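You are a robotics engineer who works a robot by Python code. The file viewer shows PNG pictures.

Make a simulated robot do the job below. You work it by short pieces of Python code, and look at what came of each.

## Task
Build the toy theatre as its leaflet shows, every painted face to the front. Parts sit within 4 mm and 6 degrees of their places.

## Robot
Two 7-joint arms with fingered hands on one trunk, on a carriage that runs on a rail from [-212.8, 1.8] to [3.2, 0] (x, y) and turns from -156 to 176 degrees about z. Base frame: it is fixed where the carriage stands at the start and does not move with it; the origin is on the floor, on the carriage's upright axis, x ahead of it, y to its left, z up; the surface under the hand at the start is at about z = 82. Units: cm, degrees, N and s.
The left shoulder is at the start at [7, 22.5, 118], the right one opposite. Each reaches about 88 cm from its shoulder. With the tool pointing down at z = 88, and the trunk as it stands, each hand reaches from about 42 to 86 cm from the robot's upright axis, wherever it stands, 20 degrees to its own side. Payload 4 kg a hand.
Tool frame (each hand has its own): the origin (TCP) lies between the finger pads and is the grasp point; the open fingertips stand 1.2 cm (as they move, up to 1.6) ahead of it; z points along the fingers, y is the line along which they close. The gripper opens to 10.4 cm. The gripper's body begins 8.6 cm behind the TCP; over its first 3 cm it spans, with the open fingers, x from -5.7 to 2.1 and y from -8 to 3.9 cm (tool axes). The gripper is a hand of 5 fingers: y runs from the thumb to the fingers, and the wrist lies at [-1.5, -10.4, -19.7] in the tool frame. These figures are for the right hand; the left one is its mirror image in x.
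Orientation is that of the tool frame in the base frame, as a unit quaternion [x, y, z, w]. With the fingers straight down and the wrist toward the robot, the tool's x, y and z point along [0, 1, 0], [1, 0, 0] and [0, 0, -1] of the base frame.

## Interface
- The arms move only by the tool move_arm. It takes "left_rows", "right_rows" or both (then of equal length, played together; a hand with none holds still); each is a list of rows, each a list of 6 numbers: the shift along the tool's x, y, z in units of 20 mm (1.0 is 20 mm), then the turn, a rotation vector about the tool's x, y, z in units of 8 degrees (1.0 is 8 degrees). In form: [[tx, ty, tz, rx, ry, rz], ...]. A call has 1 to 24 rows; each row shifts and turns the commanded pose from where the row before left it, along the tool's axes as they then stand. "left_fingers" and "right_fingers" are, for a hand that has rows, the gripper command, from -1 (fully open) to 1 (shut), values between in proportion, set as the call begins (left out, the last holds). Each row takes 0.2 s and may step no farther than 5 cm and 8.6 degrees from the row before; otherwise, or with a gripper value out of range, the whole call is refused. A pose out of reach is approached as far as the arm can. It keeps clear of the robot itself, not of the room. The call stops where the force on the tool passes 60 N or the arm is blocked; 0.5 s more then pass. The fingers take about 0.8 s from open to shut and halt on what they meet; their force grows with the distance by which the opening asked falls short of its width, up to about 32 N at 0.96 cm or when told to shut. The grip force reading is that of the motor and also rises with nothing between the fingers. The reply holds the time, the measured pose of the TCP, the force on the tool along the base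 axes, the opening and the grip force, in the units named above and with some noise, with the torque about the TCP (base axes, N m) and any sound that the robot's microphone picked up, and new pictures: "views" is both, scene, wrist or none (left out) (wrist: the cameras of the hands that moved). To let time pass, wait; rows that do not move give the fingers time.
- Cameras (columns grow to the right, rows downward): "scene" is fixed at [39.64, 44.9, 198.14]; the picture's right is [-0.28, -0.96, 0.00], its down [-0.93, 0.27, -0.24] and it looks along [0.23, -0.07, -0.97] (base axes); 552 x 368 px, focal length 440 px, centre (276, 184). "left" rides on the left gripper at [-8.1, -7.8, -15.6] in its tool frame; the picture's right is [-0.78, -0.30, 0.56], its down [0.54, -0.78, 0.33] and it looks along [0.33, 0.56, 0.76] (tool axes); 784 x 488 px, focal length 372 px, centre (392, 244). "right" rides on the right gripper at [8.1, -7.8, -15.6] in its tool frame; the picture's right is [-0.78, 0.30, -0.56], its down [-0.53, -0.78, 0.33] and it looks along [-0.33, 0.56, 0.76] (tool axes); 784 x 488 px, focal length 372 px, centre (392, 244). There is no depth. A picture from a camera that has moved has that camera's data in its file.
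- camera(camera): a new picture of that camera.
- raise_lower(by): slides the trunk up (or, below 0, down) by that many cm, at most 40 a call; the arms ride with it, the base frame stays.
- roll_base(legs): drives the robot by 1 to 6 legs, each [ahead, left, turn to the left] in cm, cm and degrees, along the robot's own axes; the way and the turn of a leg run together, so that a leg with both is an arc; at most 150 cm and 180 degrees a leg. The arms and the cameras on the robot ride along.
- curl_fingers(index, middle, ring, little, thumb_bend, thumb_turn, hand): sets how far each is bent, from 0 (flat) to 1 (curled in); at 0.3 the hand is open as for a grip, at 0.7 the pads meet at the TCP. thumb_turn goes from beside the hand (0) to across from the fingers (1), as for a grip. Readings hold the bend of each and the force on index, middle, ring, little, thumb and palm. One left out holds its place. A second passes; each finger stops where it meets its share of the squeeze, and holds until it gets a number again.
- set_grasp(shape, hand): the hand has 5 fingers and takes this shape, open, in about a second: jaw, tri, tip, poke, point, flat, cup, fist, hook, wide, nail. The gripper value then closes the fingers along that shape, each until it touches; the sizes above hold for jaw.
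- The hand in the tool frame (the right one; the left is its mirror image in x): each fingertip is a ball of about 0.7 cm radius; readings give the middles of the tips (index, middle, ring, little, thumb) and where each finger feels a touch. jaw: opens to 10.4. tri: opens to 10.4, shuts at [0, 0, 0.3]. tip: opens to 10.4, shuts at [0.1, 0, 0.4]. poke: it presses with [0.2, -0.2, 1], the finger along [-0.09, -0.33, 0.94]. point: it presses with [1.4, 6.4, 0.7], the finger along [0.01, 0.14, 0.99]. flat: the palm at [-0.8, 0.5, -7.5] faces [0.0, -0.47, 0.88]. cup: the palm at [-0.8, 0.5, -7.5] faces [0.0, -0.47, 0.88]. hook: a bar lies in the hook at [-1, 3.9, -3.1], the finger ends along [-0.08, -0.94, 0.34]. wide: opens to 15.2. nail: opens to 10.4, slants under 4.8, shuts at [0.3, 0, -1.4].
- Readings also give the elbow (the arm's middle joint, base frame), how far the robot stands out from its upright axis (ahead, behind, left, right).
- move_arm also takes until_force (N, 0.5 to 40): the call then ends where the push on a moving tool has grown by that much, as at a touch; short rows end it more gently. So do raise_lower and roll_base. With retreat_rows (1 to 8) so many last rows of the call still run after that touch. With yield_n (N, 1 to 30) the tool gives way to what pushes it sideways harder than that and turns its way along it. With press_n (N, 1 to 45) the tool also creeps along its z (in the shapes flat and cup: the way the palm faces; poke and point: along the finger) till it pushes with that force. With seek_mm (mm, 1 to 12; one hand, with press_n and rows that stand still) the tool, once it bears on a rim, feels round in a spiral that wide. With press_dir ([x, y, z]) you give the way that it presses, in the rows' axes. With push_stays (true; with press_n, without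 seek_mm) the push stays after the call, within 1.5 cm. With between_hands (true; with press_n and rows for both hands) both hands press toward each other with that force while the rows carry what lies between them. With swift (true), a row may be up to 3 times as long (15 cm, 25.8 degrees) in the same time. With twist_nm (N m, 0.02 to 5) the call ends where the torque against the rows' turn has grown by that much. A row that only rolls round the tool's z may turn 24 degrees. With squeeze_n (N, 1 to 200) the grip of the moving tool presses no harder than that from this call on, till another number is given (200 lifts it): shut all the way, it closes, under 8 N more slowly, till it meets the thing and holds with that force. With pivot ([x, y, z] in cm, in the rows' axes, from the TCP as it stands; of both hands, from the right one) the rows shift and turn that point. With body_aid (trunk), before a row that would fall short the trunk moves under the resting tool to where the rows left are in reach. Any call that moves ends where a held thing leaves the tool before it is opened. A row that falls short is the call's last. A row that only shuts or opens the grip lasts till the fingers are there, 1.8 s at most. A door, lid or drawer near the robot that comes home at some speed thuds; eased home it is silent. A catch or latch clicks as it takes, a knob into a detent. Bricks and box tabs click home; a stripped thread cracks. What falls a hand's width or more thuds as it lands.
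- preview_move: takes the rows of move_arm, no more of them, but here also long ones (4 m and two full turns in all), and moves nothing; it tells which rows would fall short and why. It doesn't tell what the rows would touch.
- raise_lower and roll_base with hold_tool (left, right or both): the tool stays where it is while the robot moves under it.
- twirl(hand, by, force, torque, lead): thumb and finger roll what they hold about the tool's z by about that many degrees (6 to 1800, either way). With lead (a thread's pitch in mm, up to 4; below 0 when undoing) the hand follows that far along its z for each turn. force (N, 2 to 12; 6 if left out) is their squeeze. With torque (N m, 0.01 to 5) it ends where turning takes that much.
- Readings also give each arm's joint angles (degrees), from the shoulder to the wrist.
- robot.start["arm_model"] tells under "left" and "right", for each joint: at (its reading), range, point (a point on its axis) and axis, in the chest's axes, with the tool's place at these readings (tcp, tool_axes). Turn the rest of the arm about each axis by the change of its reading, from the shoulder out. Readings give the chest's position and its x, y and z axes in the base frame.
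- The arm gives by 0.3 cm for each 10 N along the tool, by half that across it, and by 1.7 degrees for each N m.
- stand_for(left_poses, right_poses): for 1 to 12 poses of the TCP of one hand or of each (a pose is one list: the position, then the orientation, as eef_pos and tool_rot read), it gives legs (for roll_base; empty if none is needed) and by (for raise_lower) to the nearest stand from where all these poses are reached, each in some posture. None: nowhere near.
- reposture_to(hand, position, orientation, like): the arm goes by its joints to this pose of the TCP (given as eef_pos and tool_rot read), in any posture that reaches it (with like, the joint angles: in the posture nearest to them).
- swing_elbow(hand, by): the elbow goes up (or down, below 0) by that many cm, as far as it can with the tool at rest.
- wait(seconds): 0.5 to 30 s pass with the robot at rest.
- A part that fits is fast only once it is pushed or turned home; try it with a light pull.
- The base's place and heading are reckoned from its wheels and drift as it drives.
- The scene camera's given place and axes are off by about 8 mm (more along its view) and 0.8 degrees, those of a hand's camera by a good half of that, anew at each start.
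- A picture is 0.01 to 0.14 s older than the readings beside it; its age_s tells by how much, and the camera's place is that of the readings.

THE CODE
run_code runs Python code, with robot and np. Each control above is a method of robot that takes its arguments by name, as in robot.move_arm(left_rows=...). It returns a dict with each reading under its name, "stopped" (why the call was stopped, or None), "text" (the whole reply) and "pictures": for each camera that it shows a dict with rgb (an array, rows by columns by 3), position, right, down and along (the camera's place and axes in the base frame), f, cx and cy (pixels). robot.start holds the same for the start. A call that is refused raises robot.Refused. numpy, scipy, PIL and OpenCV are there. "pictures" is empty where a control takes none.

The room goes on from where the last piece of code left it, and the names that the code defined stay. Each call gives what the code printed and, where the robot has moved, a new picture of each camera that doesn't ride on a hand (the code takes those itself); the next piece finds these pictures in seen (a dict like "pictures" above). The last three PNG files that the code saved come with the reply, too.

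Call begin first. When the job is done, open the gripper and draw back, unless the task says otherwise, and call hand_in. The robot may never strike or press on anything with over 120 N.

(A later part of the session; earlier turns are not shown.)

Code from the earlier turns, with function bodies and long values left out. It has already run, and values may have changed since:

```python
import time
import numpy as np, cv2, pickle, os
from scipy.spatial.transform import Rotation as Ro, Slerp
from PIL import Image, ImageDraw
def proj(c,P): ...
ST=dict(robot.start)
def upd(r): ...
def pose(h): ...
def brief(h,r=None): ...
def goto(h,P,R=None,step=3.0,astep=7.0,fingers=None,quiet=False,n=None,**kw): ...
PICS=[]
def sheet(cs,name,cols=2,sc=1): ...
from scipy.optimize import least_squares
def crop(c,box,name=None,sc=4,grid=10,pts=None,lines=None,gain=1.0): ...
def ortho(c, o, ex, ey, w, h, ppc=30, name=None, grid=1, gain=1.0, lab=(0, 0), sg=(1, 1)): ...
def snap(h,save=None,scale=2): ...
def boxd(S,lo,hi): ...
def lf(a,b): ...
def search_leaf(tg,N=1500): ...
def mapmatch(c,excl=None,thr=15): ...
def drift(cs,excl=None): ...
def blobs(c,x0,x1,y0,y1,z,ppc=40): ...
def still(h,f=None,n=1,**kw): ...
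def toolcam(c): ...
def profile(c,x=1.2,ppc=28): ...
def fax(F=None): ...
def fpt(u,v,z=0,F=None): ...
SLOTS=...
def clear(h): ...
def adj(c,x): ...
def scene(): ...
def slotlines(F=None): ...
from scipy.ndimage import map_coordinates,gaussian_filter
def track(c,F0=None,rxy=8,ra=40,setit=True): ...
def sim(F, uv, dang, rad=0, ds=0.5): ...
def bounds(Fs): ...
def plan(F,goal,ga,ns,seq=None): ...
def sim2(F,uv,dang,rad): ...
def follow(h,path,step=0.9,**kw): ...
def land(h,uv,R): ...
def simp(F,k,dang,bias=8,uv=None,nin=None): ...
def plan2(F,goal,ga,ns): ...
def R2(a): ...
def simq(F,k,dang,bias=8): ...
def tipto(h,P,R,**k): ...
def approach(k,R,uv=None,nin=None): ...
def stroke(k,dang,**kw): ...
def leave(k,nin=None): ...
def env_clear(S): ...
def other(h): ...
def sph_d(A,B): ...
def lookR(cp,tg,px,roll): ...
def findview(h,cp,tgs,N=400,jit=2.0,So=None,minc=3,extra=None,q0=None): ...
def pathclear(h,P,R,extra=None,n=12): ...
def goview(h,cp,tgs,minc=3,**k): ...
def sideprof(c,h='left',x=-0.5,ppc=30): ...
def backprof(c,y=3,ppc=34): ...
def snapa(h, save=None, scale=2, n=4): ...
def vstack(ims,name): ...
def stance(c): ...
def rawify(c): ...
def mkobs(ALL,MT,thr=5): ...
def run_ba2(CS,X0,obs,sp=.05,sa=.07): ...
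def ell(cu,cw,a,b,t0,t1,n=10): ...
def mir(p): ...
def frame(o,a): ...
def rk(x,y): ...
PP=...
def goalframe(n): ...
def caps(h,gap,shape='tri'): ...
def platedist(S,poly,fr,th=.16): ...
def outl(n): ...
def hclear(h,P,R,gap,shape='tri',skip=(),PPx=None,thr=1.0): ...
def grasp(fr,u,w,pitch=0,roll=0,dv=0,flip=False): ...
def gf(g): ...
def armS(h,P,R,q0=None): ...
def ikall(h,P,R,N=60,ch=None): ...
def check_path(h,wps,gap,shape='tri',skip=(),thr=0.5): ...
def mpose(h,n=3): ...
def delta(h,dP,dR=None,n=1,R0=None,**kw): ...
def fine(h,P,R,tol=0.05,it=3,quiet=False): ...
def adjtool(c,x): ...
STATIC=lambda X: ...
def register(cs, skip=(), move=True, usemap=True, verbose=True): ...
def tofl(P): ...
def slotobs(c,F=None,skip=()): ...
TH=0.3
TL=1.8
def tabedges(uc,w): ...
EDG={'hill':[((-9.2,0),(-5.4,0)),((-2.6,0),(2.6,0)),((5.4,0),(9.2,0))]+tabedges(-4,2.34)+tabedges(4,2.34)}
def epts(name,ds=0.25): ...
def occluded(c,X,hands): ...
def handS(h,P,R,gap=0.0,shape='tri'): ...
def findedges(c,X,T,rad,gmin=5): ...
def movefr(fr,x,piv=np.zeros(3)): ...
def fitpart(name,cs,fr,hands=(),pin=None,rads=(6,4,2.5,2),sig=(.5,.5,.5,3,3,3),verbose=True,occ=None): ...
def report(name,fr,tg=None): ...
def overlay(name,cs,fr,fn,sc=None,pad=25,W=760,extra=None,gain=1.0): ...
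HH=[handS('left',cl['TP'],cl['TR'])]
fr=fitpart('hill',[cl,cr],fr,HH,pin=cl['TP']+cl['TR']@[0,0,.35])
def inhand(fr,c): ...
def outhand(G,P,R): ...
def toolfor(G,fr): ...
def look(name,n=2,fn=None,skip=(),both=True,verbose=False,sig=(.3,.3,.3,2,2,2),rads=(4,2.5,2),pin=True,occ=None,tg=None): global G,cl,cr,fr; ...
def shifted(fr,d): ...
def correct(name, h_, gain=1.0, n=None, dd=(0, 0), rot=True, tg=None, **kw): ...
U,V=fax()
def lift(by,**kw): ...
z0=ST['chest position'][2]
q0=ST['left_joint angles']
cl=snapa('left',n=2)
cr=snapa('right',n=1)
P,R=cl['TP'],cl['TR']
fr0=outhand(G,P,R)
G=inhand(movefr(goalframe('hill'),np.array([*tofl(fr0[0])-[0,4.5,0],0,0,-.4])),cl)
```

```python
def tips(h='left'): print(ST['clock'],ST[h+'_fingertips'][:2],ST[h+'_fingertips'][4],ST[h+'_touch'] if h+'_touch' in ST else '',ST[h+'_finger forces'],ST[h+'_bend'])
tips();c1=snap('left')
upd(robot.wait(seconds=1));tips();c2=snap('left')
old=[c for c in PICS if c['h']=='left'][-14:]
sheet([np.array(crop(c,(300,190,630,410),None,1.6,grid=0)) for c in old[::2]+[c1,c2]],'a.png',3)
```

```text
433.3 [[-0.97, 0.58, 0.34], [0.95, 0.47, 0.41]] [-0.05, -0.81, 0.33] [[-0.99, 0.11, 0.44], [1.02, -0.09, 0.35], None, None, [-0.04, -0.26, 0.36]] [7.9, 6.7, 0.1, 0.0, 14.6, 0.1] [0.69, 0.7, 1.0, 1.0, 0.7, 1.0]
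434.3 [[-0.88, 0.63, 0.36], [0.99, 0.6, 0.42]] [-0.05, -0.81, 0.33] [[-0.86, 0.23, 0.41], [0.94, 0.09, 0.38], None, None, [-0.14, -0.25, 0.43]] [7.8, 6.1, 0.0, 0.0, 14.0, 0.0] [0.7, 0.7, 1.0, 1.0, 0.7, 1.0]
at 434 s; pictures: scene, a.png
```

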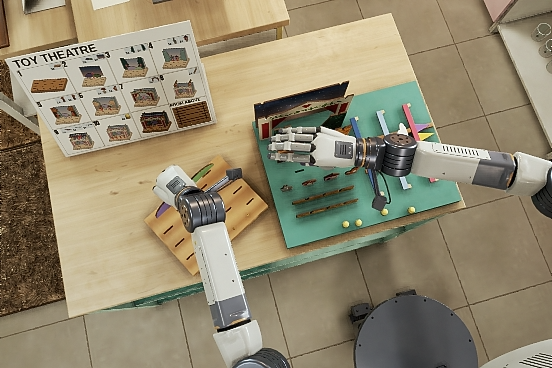

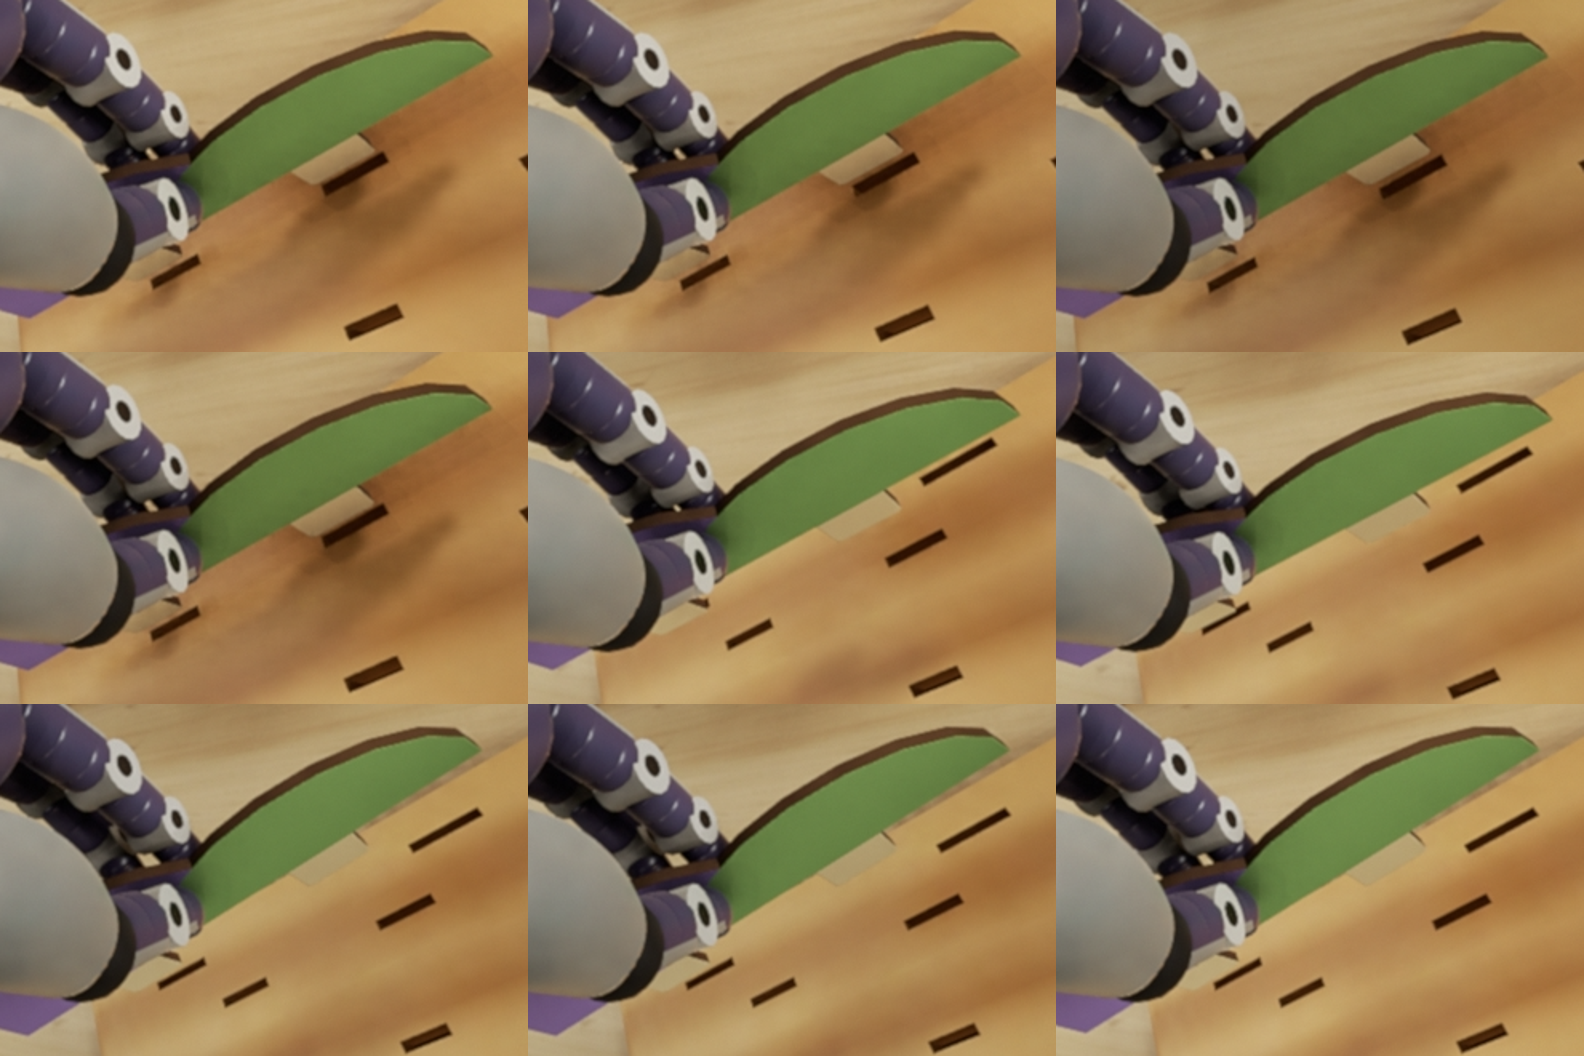

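```python
def tmatch(c0,c,pt,r=14,s=12):
    x,y=int(pt[0]),int(pt[1]);T=c0['rgb'][y-r:y+r,x-r:x+r];I=c['rgb'][y-r-s:y+r+s,x-r-s:x+r+s]
    m=cv2.matchTemplate(I,T,cv2.TM_CCOEFF_NORMED);j,i=np.unravel_index(m.argmax(),m.shape);i=np.clip(i,1,2*s-1);j=np.clip(j,1,2*s-1)
    f=lambda a,b,c_:0.5*(a-c_)/(a-2*b+c_)
    return np.array([i-s+f(*m[j,i-1:i+2]),j-s+f(*m[j-1:j+2,i])])
def monitor(n,pts,dt=1):
    c0=snap('left')
    for k in range(n):
        upd(robot.wait(seconds=dt));c=snap('left');print(ST['clock'],[tmatch(c0,c,p_).round(1).tolist() for p_ in pts],ST['left_finger forces'])
monitor(15,[(595,220),(410,320),(408,260)])
```

```text
435.3 [[2.8, 2.1], [-0.8, -0.1], [0.6, -0.6]] [8.2, 6.7, 0.0, 0.0, 14.9, 0.0]
436.3 [[2.8, 2.3], [-0.8, -0.1], [0.9, -0.8]] [8.2, 6.7, 0.0, 0.1, 14.9, 0.0]
437.3 [[2.8, 2.3], [-0.8, -0.1], [0.9, -0.8]] [8.2, 6.7, 0.1, 0.0, 14.9, 0.0]
438.3 [[2.9, 2.3], [-0.8, -0.1], [0.9, -0.8]] [8.2, 6.6, 0.1, 0.0, 14.9, 0.0]
439.3 [[1.5, 2.8], [-1.7, -0.0], [-0.8, -0.6]] [8.0, 6.8, 0.1, 0.0, 14.8, 0.1]
440.3 [[1.2, 3.0], [-1.7, 0.1], [-0.9, -0.5]] [7.9, 6.9, 0.0, 0.0, 14.8, 0.0]
441.3 [[1.2, 3.0], [-1.7, 0.1], [-0.7, -0.5]] [7.8, 6.9, 0.0, 0.0, 14.8, 0.0]
442.3 [[1.2, 3.0], [-1.7, 0.1], [-0.9, -0.5]] [7.8, 6.9, 0.1, 0.1, 14.7, 0.1]
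443.3 [[1.2, 3.0], [-1.7, 0.1], [-0.9, -0.5]] [7.9, 6.9, 0.0, 0.0, 14.8, 0.0]
444.3 [[1.2, 3.0], [-1.7, 0.1], [-0.9, -0.5]] [7.9, 6.9, 0.0, 0.1, 14.8, 0.0]
445.3 [[1.2, 3.0], [-1.7, 0.1], [-0.9, -0.5]] [7.9, 6.9, 0.0, 0.0, 14.8, 0.0]
446.3 [[1.2, 3.0], [-1.7, 0.1], [-0.7, -0.5]] [7.9, 6.9, 0.0, 0.0, 14.9, 0.0]
447.3 [[1.2, 3.0], [-1.7, 0.1], [-0.9, -0.5]] [7.9, 7.0, 0.0, 0.0, 14.9, 0.0]
448.3 [[1.2, 3.0], [-1.7, 0.1], [-0.9, -0.5]] [7.9, 6.9, 0.0, 0.0, 14.8, 0.1]
449.3 [[1.2, 3.0], [-1.7, 0.1], [-0.9, -0.5]] [7.9, 7.0, 0.0, 0.0, 14.7, 0.0]
at 449 s; pictures: scene
```

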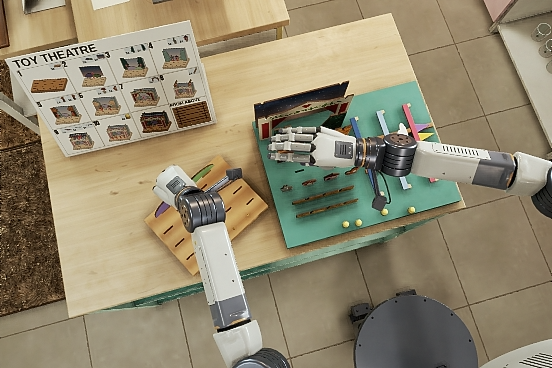

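```python
look('hill',rads=(6,4,2.5,2),sig=(.4,.4,.4,2,3,3))
correct('hill',2.6);look('hill',fn='a.png',verbose=True)
for k in range(6):
    b,a=report('hill',fr)
    if abs(b[0])<.06 and abs(b[1])<.035 and abs(a[2])<.35 and abs(a[1])<.7:break
    correct('hill',2.6,gain=0.8);look('hill')
```

```text
hill tab tip du,dv,h [-0.19  0.03  6.36] tilt(u) roll(v) yaw [ 0.91 -0.03  0.49]
reg: slots [6, 11] map [189, 44] rms [0.11, 0.13] floor d [-0.01 -0.01  0.    0.01] views [[0.0, 0.02, -0.03, -0.04, -0.04, 0.04], [-0.04, 0.05, 0.01, 0.04, -0.0, -0.03]]
  left n 68 per edge {0: -0.01, 1: -0.02, 2: 0.01, 4: 0.14, 5: -0.19, 6: -0.23, 7: 0.02, 8: -0.44}
  right n 93 per edge {0: 0.02, 1: 0.01, 2: -0.01, 3: -0.78, 4: -0.28, 5: -0.19, 6: -0.59, 7: -0.01, 8: -0.15}
hill tab tip du,dv,h [ 0.01 -0.11  2.61] tilt(u) roll(v) yaw [-0.36  0.25  0.14]
hill tab tip du,dv,h [ 0.01 -0.11  2.61] tilt(u) roll(v) yaw [-0.36  0.25  0.14]
hill tab tip du,dv,h [0.03 0.06 2.69] tilt(u) roll(v) yaw [ 0.02 -0.1   0.09]
hill tab tip du,dv,h [0.03 0.06 2.69] tilt(u) roll(v) yaw [ 0.02 -0.1   0.09]
hill tab tip du,dv,h [-0.06 -0.06  2.55] tilt(u) roll(v) yaw [-0.21  0.19 -3.3 ]
hill tab tip du,dv,h [-0.06 -0.06  2.55] tilt(u) roll(v) yaw [-0.21  0.19 -3.3 ]
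hill tab tip du,dv,h [0.05 0.   2.63] tilt(u) roll(v) yaw [0.21 0.83 0.59]
hill tab tip du,dv,h [0.05 0.   2.63] tilt(u) roll(v) yaw [0.21 0.83 0.59]
hill tab tip du,dv,h [-0.11  0.05  2.58] tilt(u) roll(v) yaw [0.22 0.19 0.12]
hill tab tip du,dv,h [-0.11  0.05  2.58] tilt(u) roll(v) yaw [0.22 0.19 0.12]
hill tab tip du,dv,h [ 0.04 -0.05  2.55] tilt(u) roll(v) yaw [-0.28 -0.08  0.29]
hill tab tip du,dv,h [ 0.04 -0.05  2.55] tilt(u) roll(v) yaw [-0.28 -0.08  0.29]
hill tab tip du,dv,h [0.04 0.01 2.56] tilt(u) roll(v) yaw [-0.26 -0.92 -0.34]
at 469 s; pictures: scene, a.png
```

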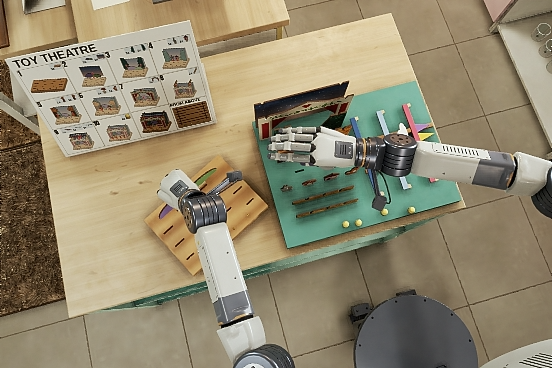

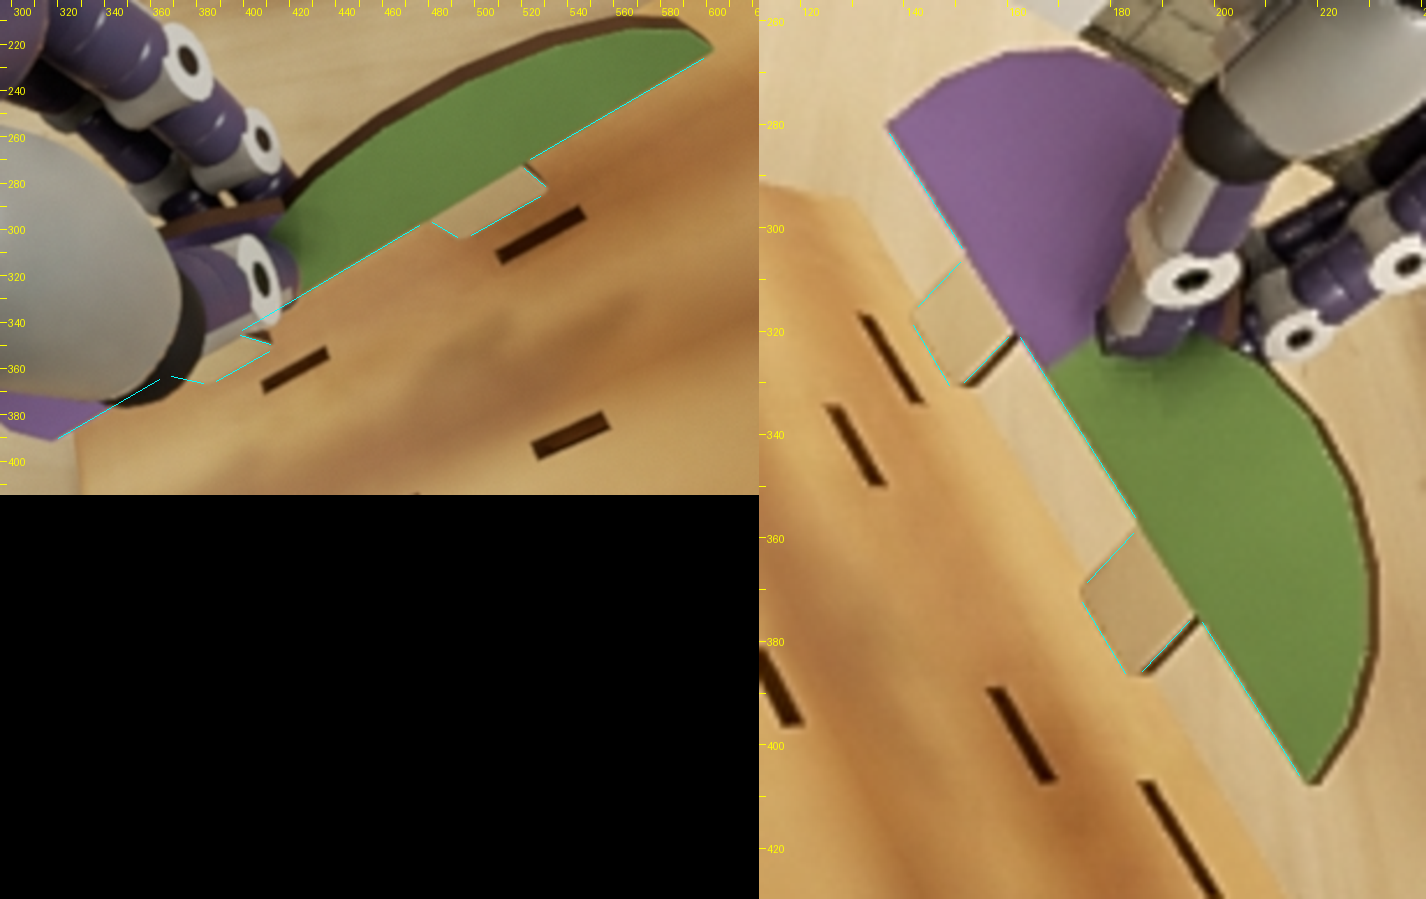

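```python
def near(name,fn=None,h='left',W=760,pad=18,tg=None,gain=1.0,cs=None):
    # plain close-ups of the tab tips and slots
    cs=cs or [snap('left'),snap('right')];o,M=tg or goalframe(name);ims=[]
    us=TABS[name];X=np.array([o+M@[u+s*1.8,v,z] for u in us for s in(-1,1) for v in(-.6,.6) for z in(0,2.2)])
    for c in cs:
        uv=proj(c,X);lo=np.maximum(uv.min(0)-pad/2,0);hi=np.minimum(uv.max(0)+pad/2,[784,488]);s=min(W/(hi[0]-lo[0]),800/(hi[1]-lo[1]))
        ims.append(crop(c,(*lo,*hi),None,s,grid=0,gain=gain))
    S=Image.new('RGB',(sum(i.width for i in ims),max(i.height for i in ims)));x=0
    for i in ims:S.paste(i,(x,0));x+=i.width
    if fn:S.save(fn)
    return S
TABS=dict(hill=[-4,4],back=[-7,7],arch=[-10.36,10.36],firL=[0],firR=[0],treeL=[0],treeR=[0],rabbit=[0],house=[0],fox=[0],mush=[0])
def hnow(name):
    return report(name,outhand(G,*pose('left')))
r=lift(-2.3,until_force=2.5);brief('left');hnow('hill');near('hill','a.png')
r=lift(-1.0,until_force=2.5);brief('left');hnow('hill');near('hill','b.png');
```

```text
left pos [69.13 58.7  89.52] F [-0.2, -0.4, 0.0] M [0.0, 0.02, 0.0] gap 0.0 ff [7.7, 6.5, 0.0, 0.0, 14.0, 0.0] stop None
hill tab tip du,dv,h [ 0.05 -0.03  0.27] tilt(u) roll(v) yaw [-0.2  -0.85 -0.43]
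left pos [69.27 58.73 89.1 ] F [-0.2, 0.8, 2.5] M [-0.01, 0.0, 0.0] gap 0.0 ff [7.9, 6.4, 0.0, 0.1, 14.5, 0.0] stop the force on the tool changed by as much as was asked; the commanded pose is now the measured one
hill tab tip du,dv,h [ 0.08  0.1  -0.15] tilt(u) roll(v) yaw [-0.2  -0.85 -0.43]
at 472 s; pictures: scene, a.png, b.png
```

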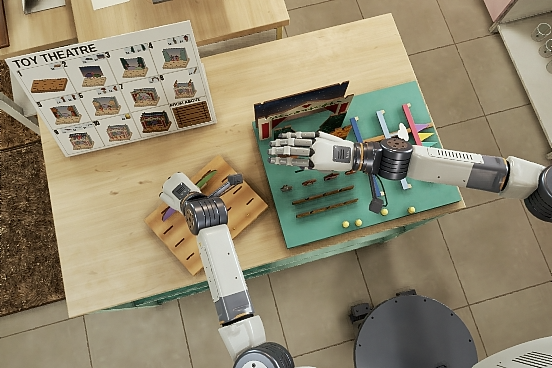

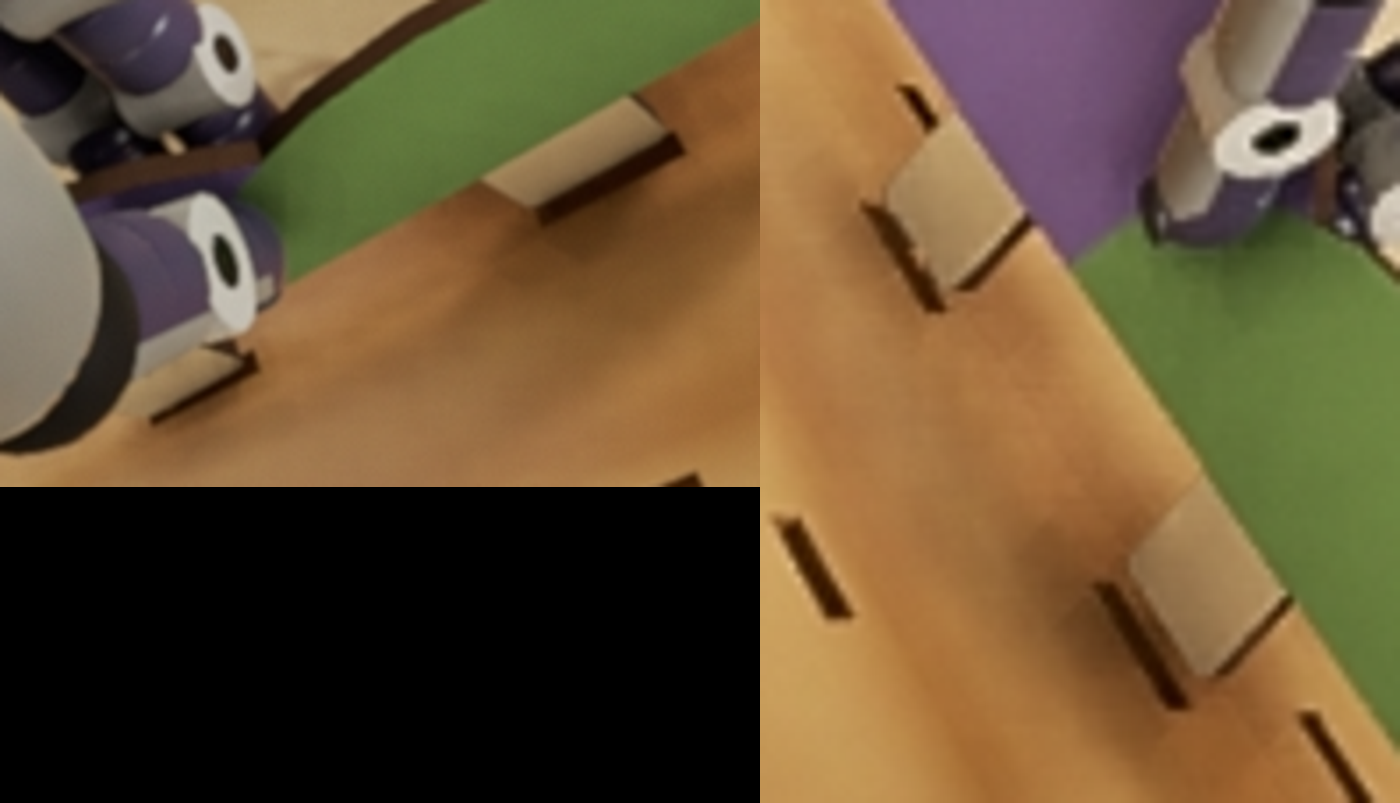

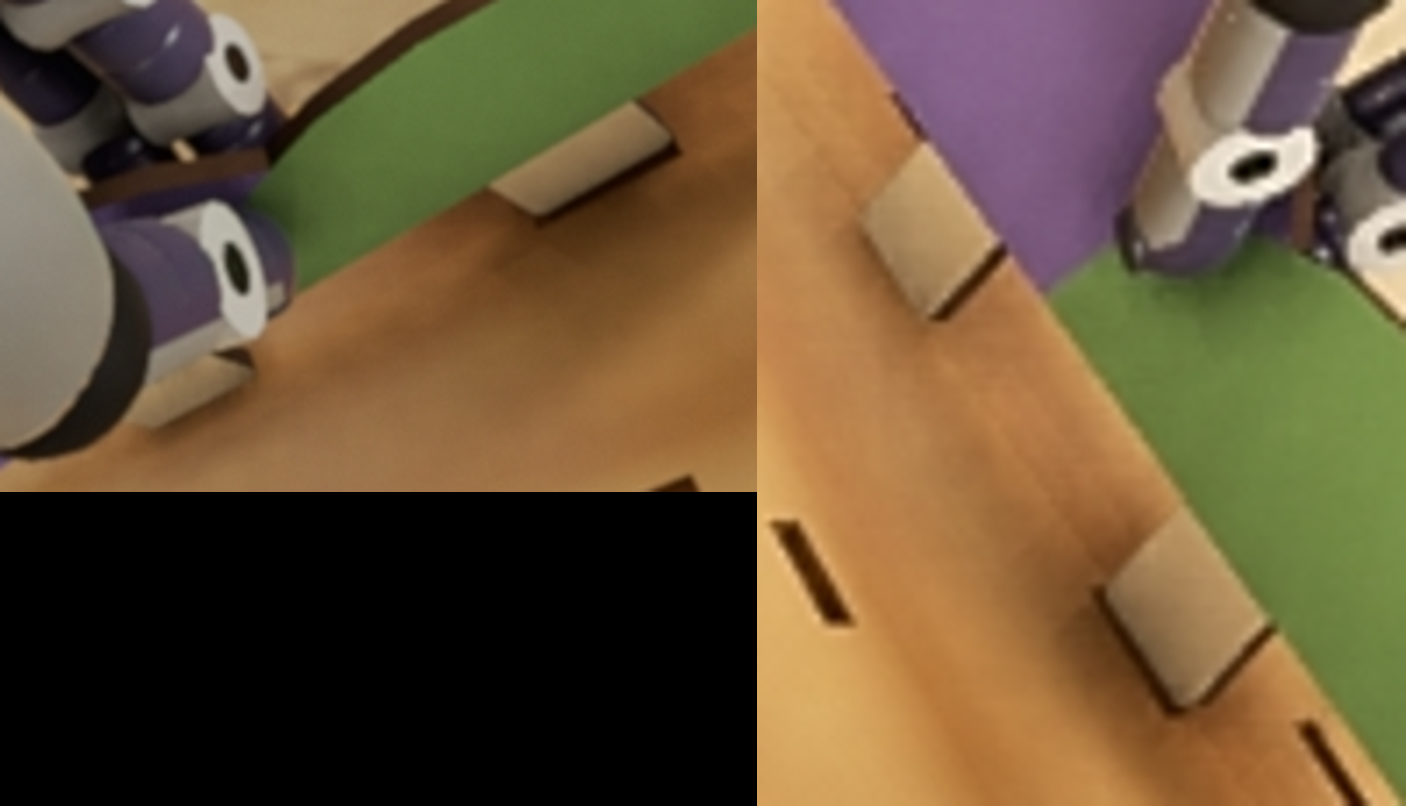

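```python
def wig(moves,press=3,piv=None,h='left',**kw):
    # moves: list of (du,dv,dz,rot_u,rot_v,rot_z) in the floor's axes, about the point piv
    P,R=pose(h);U,V=fax();M=np.stack([U,V,[0,0,1]],1);rows=[]
    for m in moves:
        m=np.array(m,float);rows.append([float(x) for x in np.r_[R.T@M@m[:3]/2,R.T@M@m[3:]/8]])
    a={h+'_rows':rows}
    if press:a.update(press_n=press,press_dir=[float(x) for x in R.T@[0,0,-1]])
    if piv is not None:a['pivot']=[float(x) for x in R.T@(piv-P)]
    r=upd(robot.move_arm(**a,**kw));print('moved',M.T@(pose(h)[0]-P),'F',M.T@np.array(r.get(h+'_mean force') or r[h+'_contact_force']),'M',M.T@r[h+'_moment'],r['stopped']);return r
Z=(0,0,0,0,0,0)
wig([(0,0,0,0,0,-.5)]*3+[Z]*3,3,fpt(-4,4.5));hnow('hill');near('hill','a.png');
```

```text
moved [-0.07 -0.14  0.11] F [-0.6   0.2   2.69] M [-0.    0.01  0.04] None
hill tab tip du,dv,h [ 0.02 -0.04 -0.04] tilt(u) roll(v) yaw [-0.2  -1.04 -1.94]
at 473 s; pictures: scene, a.png
```

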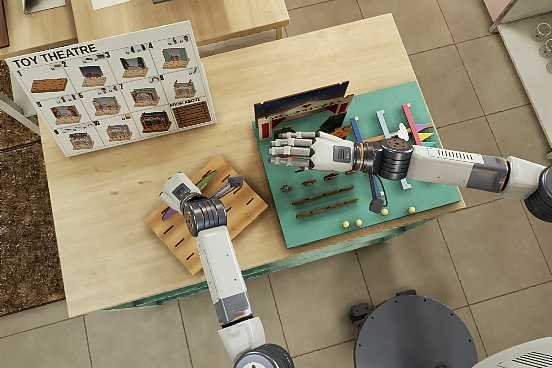

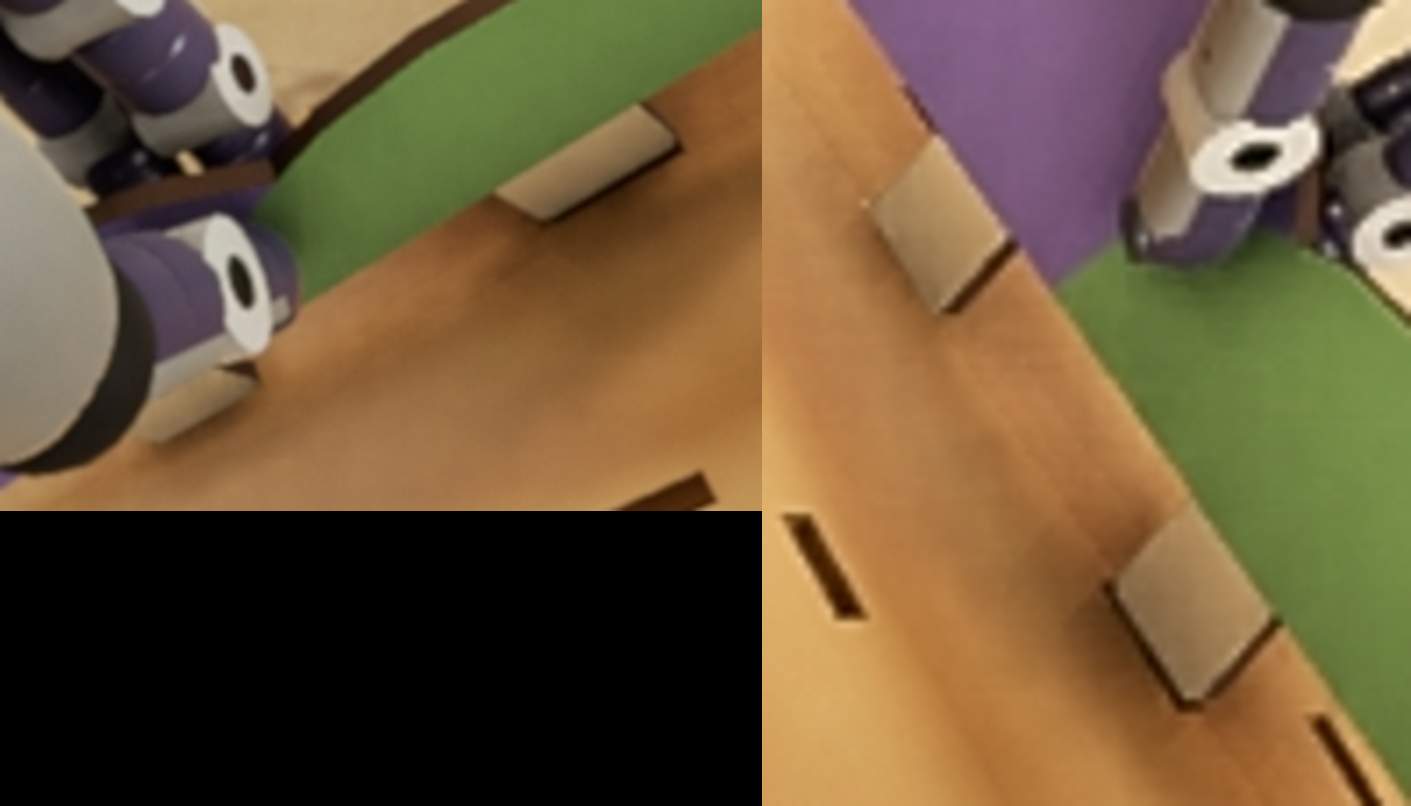

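```python
wig([(0,0,0,0,0,-.3)]*5+[Z]*5,1.5,fpt(-1,4.5));hnow('hill');near('hill','a.png');tips()
```

```text
moved [ 0.09 -0.02 -0.69] F [ 0.2   0.05 -0.18] M [-0.01 -0.02  0.04] None
hill tab tip du,dv,h [ 0.09 -0.07 -0.73] tilt(u) roll(v) yaw [-0.35 -0.8  -3.11]
475.6 [[-0.92, 0.62, 0.47], [0.88, 0.53, 0.35]] [-0.06, -0.81, 0.31] [[-0.91, 0.18, 0.39], [0.8, 0.06, 0.37], None, None, [-0.04, -0.41, 0.35]] [8.1, 6.4, 0.1, 0.0, 14.5, 0.0] [0.69, 0.7, 1.0, 1.0, 0.7, 1.0]
at 476 s; pictures: scene, a.png
```

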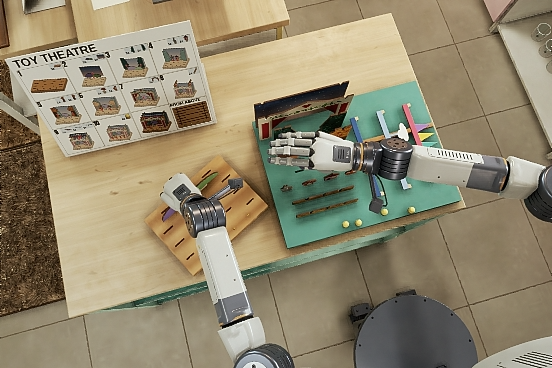

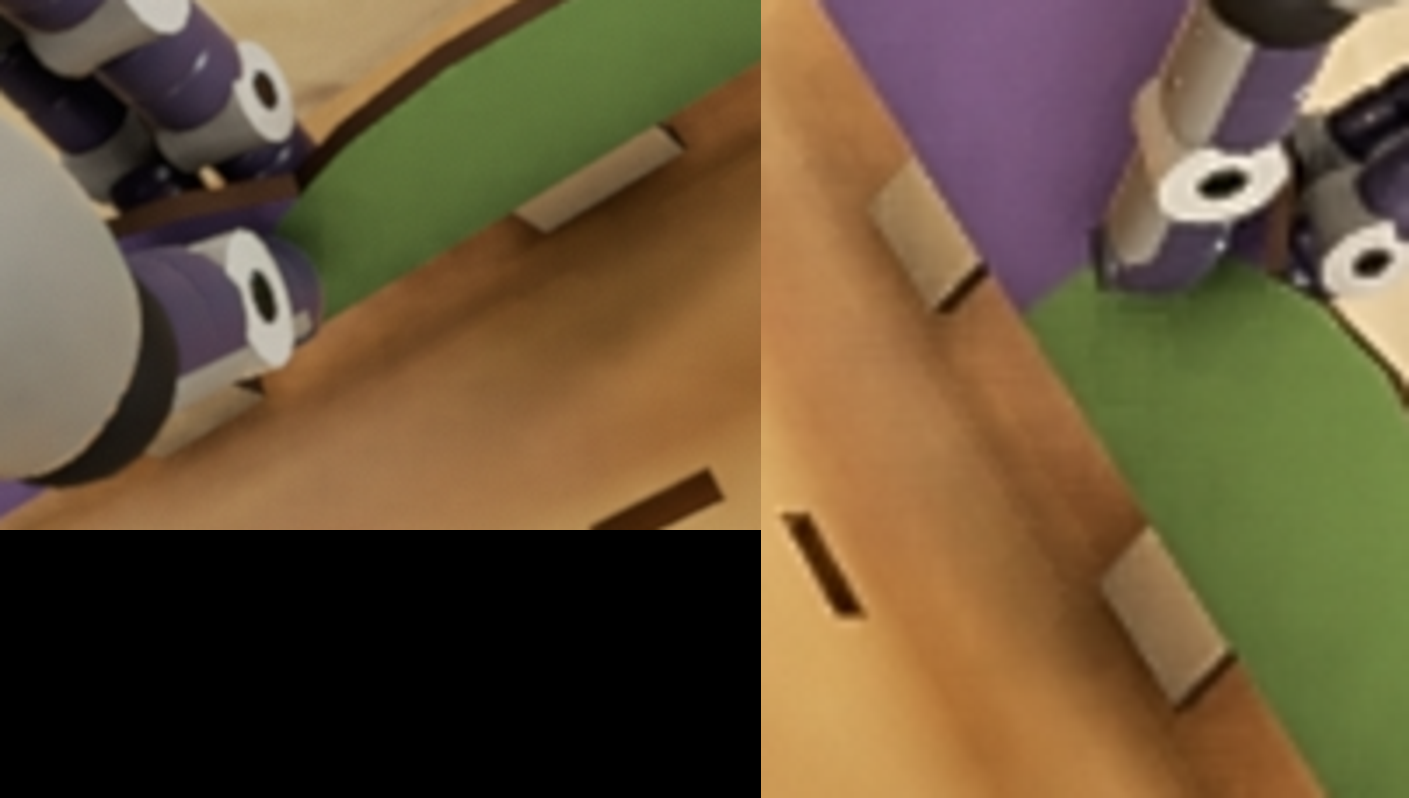

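```python
wig([(0,0,0,0,0,.5)]*4+[Z]*8,4);hnow('hill')
wig([Z]*6,4);hnow('hill');near('hill','a.png');tips()
```

```text
moved [-0.11  0.06 -1.07] F [-0.17 -0.15  2.19] M [-0.03  0.01  0.01] None
hill tab tip du,dv,h [-0.01  0.01 -1.8 ] tilt(u) roll(v) yaw [-0.06 -0.84 -1.52]
moved [-0.   -0.02  0.  ] F [-0.04 -0.24  3.89] M [-0.   -0.02  0.01] None
hill tab tip du,dv,h [-0.01 -0.01 -1.8 ] tilt(u) roll(v) yaw [-0.06 -0.84 -1.52]
479.6 [[-0.92, 0.62, 0.47], [0.88, 0.53, 0.35]] [0.04, -0.7, 0.26] [[-0.89, 0.11, 0.45], [0.87, 0.26, 0.44], None, None, [0.02, -0.29, 0.45]] [7.2, 7.3, 0.1, 0.0, 14.9, 0.0] [0.69, 0.7, 1.0, 1.0, 0.7, 1.0]
at 480 s; pictures: scene, a.png
```

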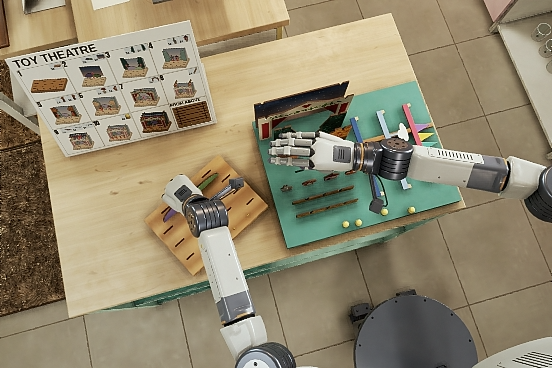

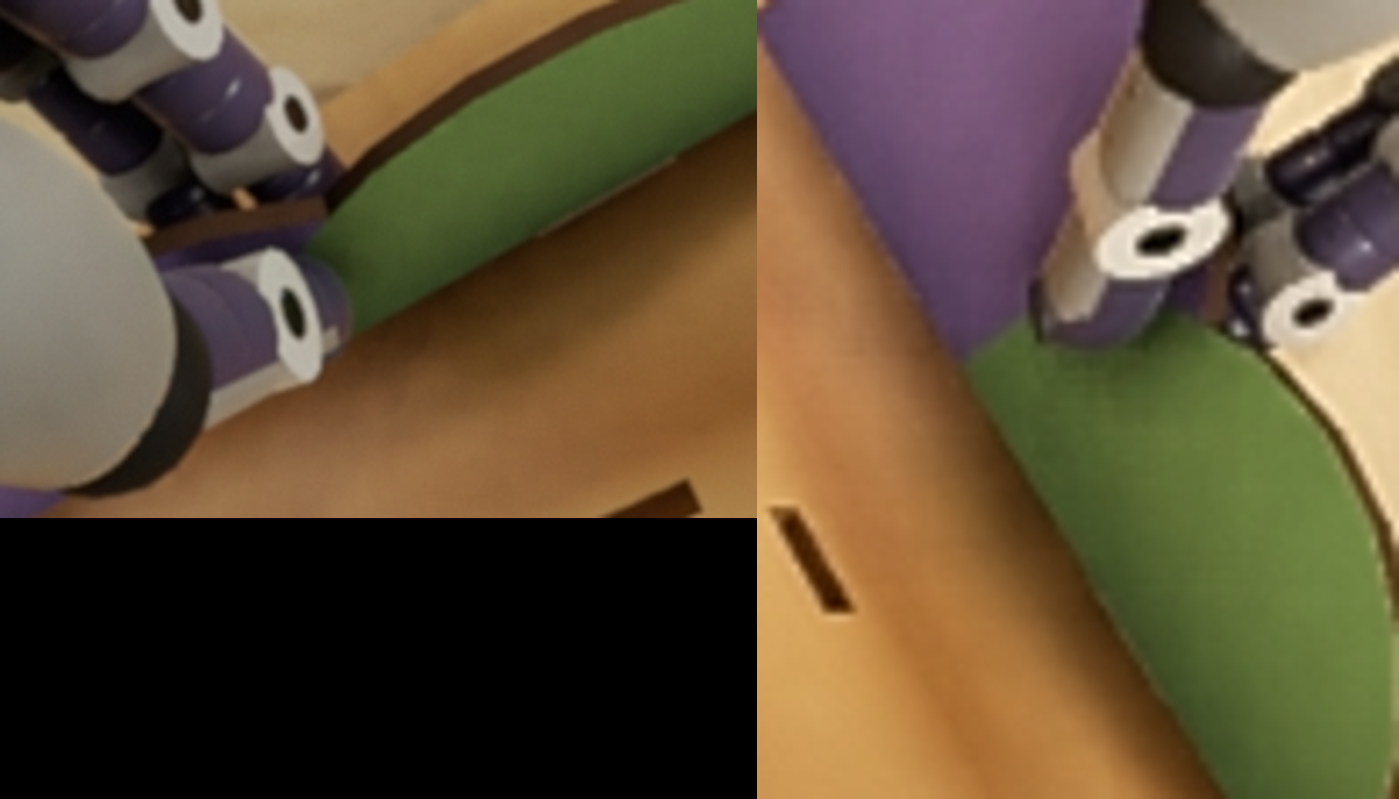

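```python
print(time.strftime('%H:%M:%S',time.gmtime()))
PP['hill']=goalframe('hill')
r=still('left',gf(1.2),5);tips();print(r['left_finger_gap'])
r=still('left',0.995,6,squeeze_n=200);tips();print(r['left_finger_gap'],r['left_finger_force'])
monitor(10,[(410,320),(408,260),(375,225)],3)
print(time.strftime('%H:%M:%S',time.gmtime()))
```

```text
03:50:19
481.4 [[-0.93, 1.26, 0.41], [0.88, 1.23, 0.46]] [-0.1, -1.42, 0.32] [[-0.89, 0.11, 0.45], [0.87, 0.26, 0.44], None, None, [0.02, -0.29, 0.45]] [0.0, 0.1, 0.1, 0.0, 0.0, 0.1] [0.64, 0.65, 0.95, 0.96, 0.66, 1.0]
1.08
483.0 [[-0.84, 0.67, 0.39], [1.02, 0.53, 0.47]] [-0.07, -0.68, 0.22] [[-0.8, 0.27, 0.51], [0.98, 0.27, 0.32], None, None, [-0.02, -0.21, 0.29]] [15.9, 14.9, 0.0, 0.0, 31.8, 0.1] [0.7, 0.7, 1.0, 1.0, 0.71, 1.0]
0.0 31.6
486.0 [[0.1, -0.2], [0.4, -0.1], [0.2, 0.3]] [15.4, 15.1, 0.1, 0.1, 31.7, 0.0]
489.0 [[0.1, -0.1], [0.4, -0.0], [0.2, 0.3]] [15.4, 14.7, 0.0, 0.1, 30.9, 0.1]
492.0 [[0.1, -0.2], [0.4, -0.0], [0.2, 0.4]] [15.3, 15.3, 0.1, 0.2, 31.3, 0.0]
495.0 [[0.0, 0.0], [0.4, 0.1], [0.1, 0.4]] [15.3, 15.2, 0.0, 0.0, 30.9, 0.1]
498.0 [[0.0, 0.0], [0.4, 0.1], [0.1, 0.4]] [15.2, 15.2, 0.0, 0.0, 30.9, 0.0]
501.0 [[0.0, 0.1], [0.4, 0.1], [0.2, 0.4]] [15.3, 15.2, 0.1, 0.0, 30.8, 0.0]
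504.0 [[-0.0, 0.3], [0.4, 0.3], [0.4, 0.6]] [15.4, 15.6, 0.1, 0.0, 30.9, 0.0]
507.0 [[-0.0, 0.3], [0.4, 0.3], [0.3, 0.6]] [15.3, 15.6, 0.0, 0.0, 30.9, 0.0]
510.0 [[-0.0, 0.3], [0.4, 0.2], [0.3, 0.5]] [15.3, 15.5, 0.1, 0.1, 31.0, 0.0]
513.0 [[0.2, 0.9], [0.5, 1.1], [0.3, 0.8]] [15.1, 14.7, 0.1, 0.0, 29.8, 0.0]
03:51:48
at 513 s; pictures: scene
```

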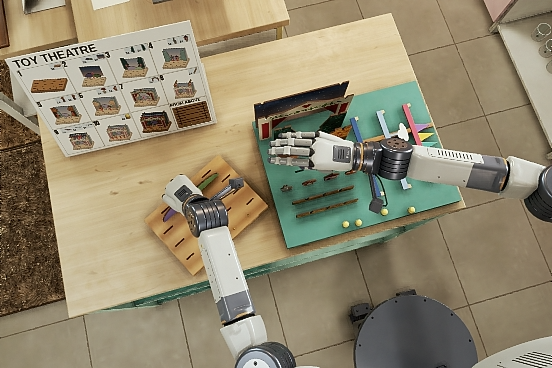

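```python
r=still('left',gf(0.9),5);tips()
for b in(0.70,0.71,0.72):
    r=upd(robot.curl_fingers(hand='left',index=b-.005,middle=b,thumb_bend=b+.003));upd(robot.wait(seconds=0.5));tips()
monitor(6,[(410,320),(408,260),(375,225)],3)
```

```text
514.8 [[-0.87, 1.19, 0.38], [0.87, 1.13, 0.36]] [0.08, -1.33, 0.31] [[-0.74, 0.26, 0.35], [0.9, 0.18, 0.27], None, None, [0.11, -0.18, 0.26]] [0.0, 0.1, 0.0, 0.0, 0.0, 0.1] [0.66, 0.67, 0.95, 0.96, 0.66, 1.0]
516.5 [[-0.59, 0.81, 0.39], [1.13, 0.64, 0.31]] [-0.03, -0.81, 0.24] [None, [1.25, 0.19, 0.35], None, None, [0.03, -0.14, 0.28]] [0.2, 2.9, 0.0, 0.0, 3.5, 0.1] [0.68, 0.7, 0.95, 0.96, 0.69, 1.0]
518.3 [[-0.5, 0.85, 0.4], [0.84, 0.67, 0.29]] [-0.14, -0.74, 0.19] [[-0.51, 0.22, 0.23], [0.93, 0.22, 0.21], None, None, [-0.05, -0.2, 0.31]] [1.3, 6.9, 0.1, 0.0, 8.6, 0.0] [0.69, 0.7, 0.95, 0.96, 0.69, 1.0]
520.1 [[-0.45, 0.61, 0.38], [1.45, 0.51, 0.22]] [0.1, -0.77, 0.32] [[-0.5, 0.04, 0.27], [1.44, 0.03, 0.25], None, None, [0.14, -0.31, 0.41]] [3.8, 12.5, 0.0, 0.0, 17.0, 0.1] [0.7, 0.71, 0.95, 0.96, 0.7, 1.0]
523.1 [[2.9, 4.6], [1.9, 0.4], [1.8, -0.3]] [4.8, 9.7, 0.1, 0.1, 14.6, 0.0]
526.1 [[2.9, 4.6], [1.9, 0.4], [1.8, -0.3]] [5.0, 9.7, 0.1, 0.0, 14.6, 0.0]
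529.1 [[2.9, 4.6], [1.9, 0.4], [1.8, -0.3]] [4.8, 9.6, 0.1, 0.0, 14.6, 0.1]
532.1 [[2.9, 4.6], [1.8, 0.4], [1.8, -0.3]] [4.7, 9.7, 0.1, 0.1, 14.6, 0.1]
535.1 [[2.9, 4.6], [1.8, 0.4], [1.8, -0.3]] [4.8, 9.7, 0.1, 0.1, 14.6, 0.0]
538.1 [[2.9, 4.6], [1.9, 0.4], [1.8, -0.3]] [4.8, 9.7, 0.0, 0.0, 14.5, 0.0]
at 538 s; pictures: scene
```

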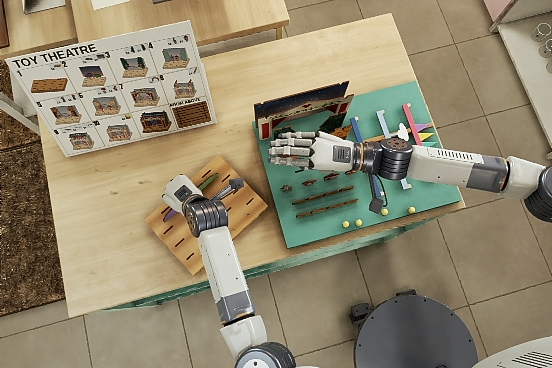

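```python
r=still('left',gf(1.6),5);tips()
lift(5)
goto('left',pose('left')[0]+[0,0,8]);cr=snapa('right','r.png',1.5,n=1);cl=snapa('left',n=1);register([cl,cr])
fr=fitpart('hill',[cr],goalframe('hill'),sig=(.1,.03,.2,.5,1,.3),rads=(3,2));report('hill',fr)
for u in(0,-1.5,-3,3):
  for pitch in(0,-5):
    P,R=grasp(PP['back'],u,13.8,pitch)
    print(u,pitch,[hclear('left',P,R,g,skip=['back'],thr=1.2) for g in(1.3,.3)])
```

```text
539.9 [[-0.88, 1.51, 0.4], [0.83, 1.48, 0.4]] [-0.09, -1.56, 0.27] [[-0.58, -0.01, 0.2], [0.94, -0.01, 0.01], None, None, [-0.03, -0.42, 0.2]] [0.0, 0.0, 0.1, 0.0, 0.0, 0.0] [0.64, 0.64, 0.95, 0.96, 0.64, 1.0]
left at [ 69.16  58.76 100.2 ] err [0.08 0.13 0.12] aerr 0.1 F [-0.2, 0.3, -0.1] gap 1.47 stop None
reg: slots [7, 6] map [277, 64] rms [0.05, 0.1] floor d [ 0.    0.03 -0.    0.01] views [[0.03, -0.05, -0.01, -0.09, -0.01, 0.02], [0.06, 0.05, 0.03, 0.02, 0.03, -0.08]]
  right n 63 per edge {0: -0.06, 1: 0.05, 2: -0.02, 3: 0.1, 4: 1.87, 5: -0.13, 6: -1.0, 8: -0.25}
hill tab tip du,dv,h [-0.08 -0.   -1.85] tilt(u) roll(v) yaw [ 0.02 -0.09 -0.15]
0 0 [{'arch': (-0.0, [-0.4, -2.7, -3.4])}, {'arch': (0.23, [-0.5, -2.6, -3.8])}]
0 -5 [{'arch': (0.38, [-0.4, -2.7, -3.4])}, {'arch': (0.62, [-0.4, -2.5, -3.4])}]
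-1.5 0 [{'arch': (0.11, [-0.4, -2.7, -3.4])}, {'arch': (0.34, [-0.4, -2.5, -3.4])}]
-1.5 -5 [{'arch': (0.46, [-0.4, -2.6, -3.1])}, {'arch': (0.72, [-0.4, -2.4, -3.1])}]
-3 0 [{'arch': (0.3, [-0.3, -2.5, -2.7])}, {'arch': (0.57, [-0.3, -2.3, -2.7])}]
-3 -5 [{'arch': (0.6, [-0.3, -2.4, -2.3])}, {'arch': (0.89, [-0.3, -2.3, -2.7])}]
3 0 [{'arch': (0.36, [-0.3, -2.4, -2.3])}, {'arch': (0.64, [-0.3, -2.3, -2.7])}]
3 -5 [{'arch': (0.65, [-0.3, -2.4, -2.3])}, {'arch': (0.94, [-0.3, -2.1, -2.3])}]
at 543 s; pictures: scene, r.png
```

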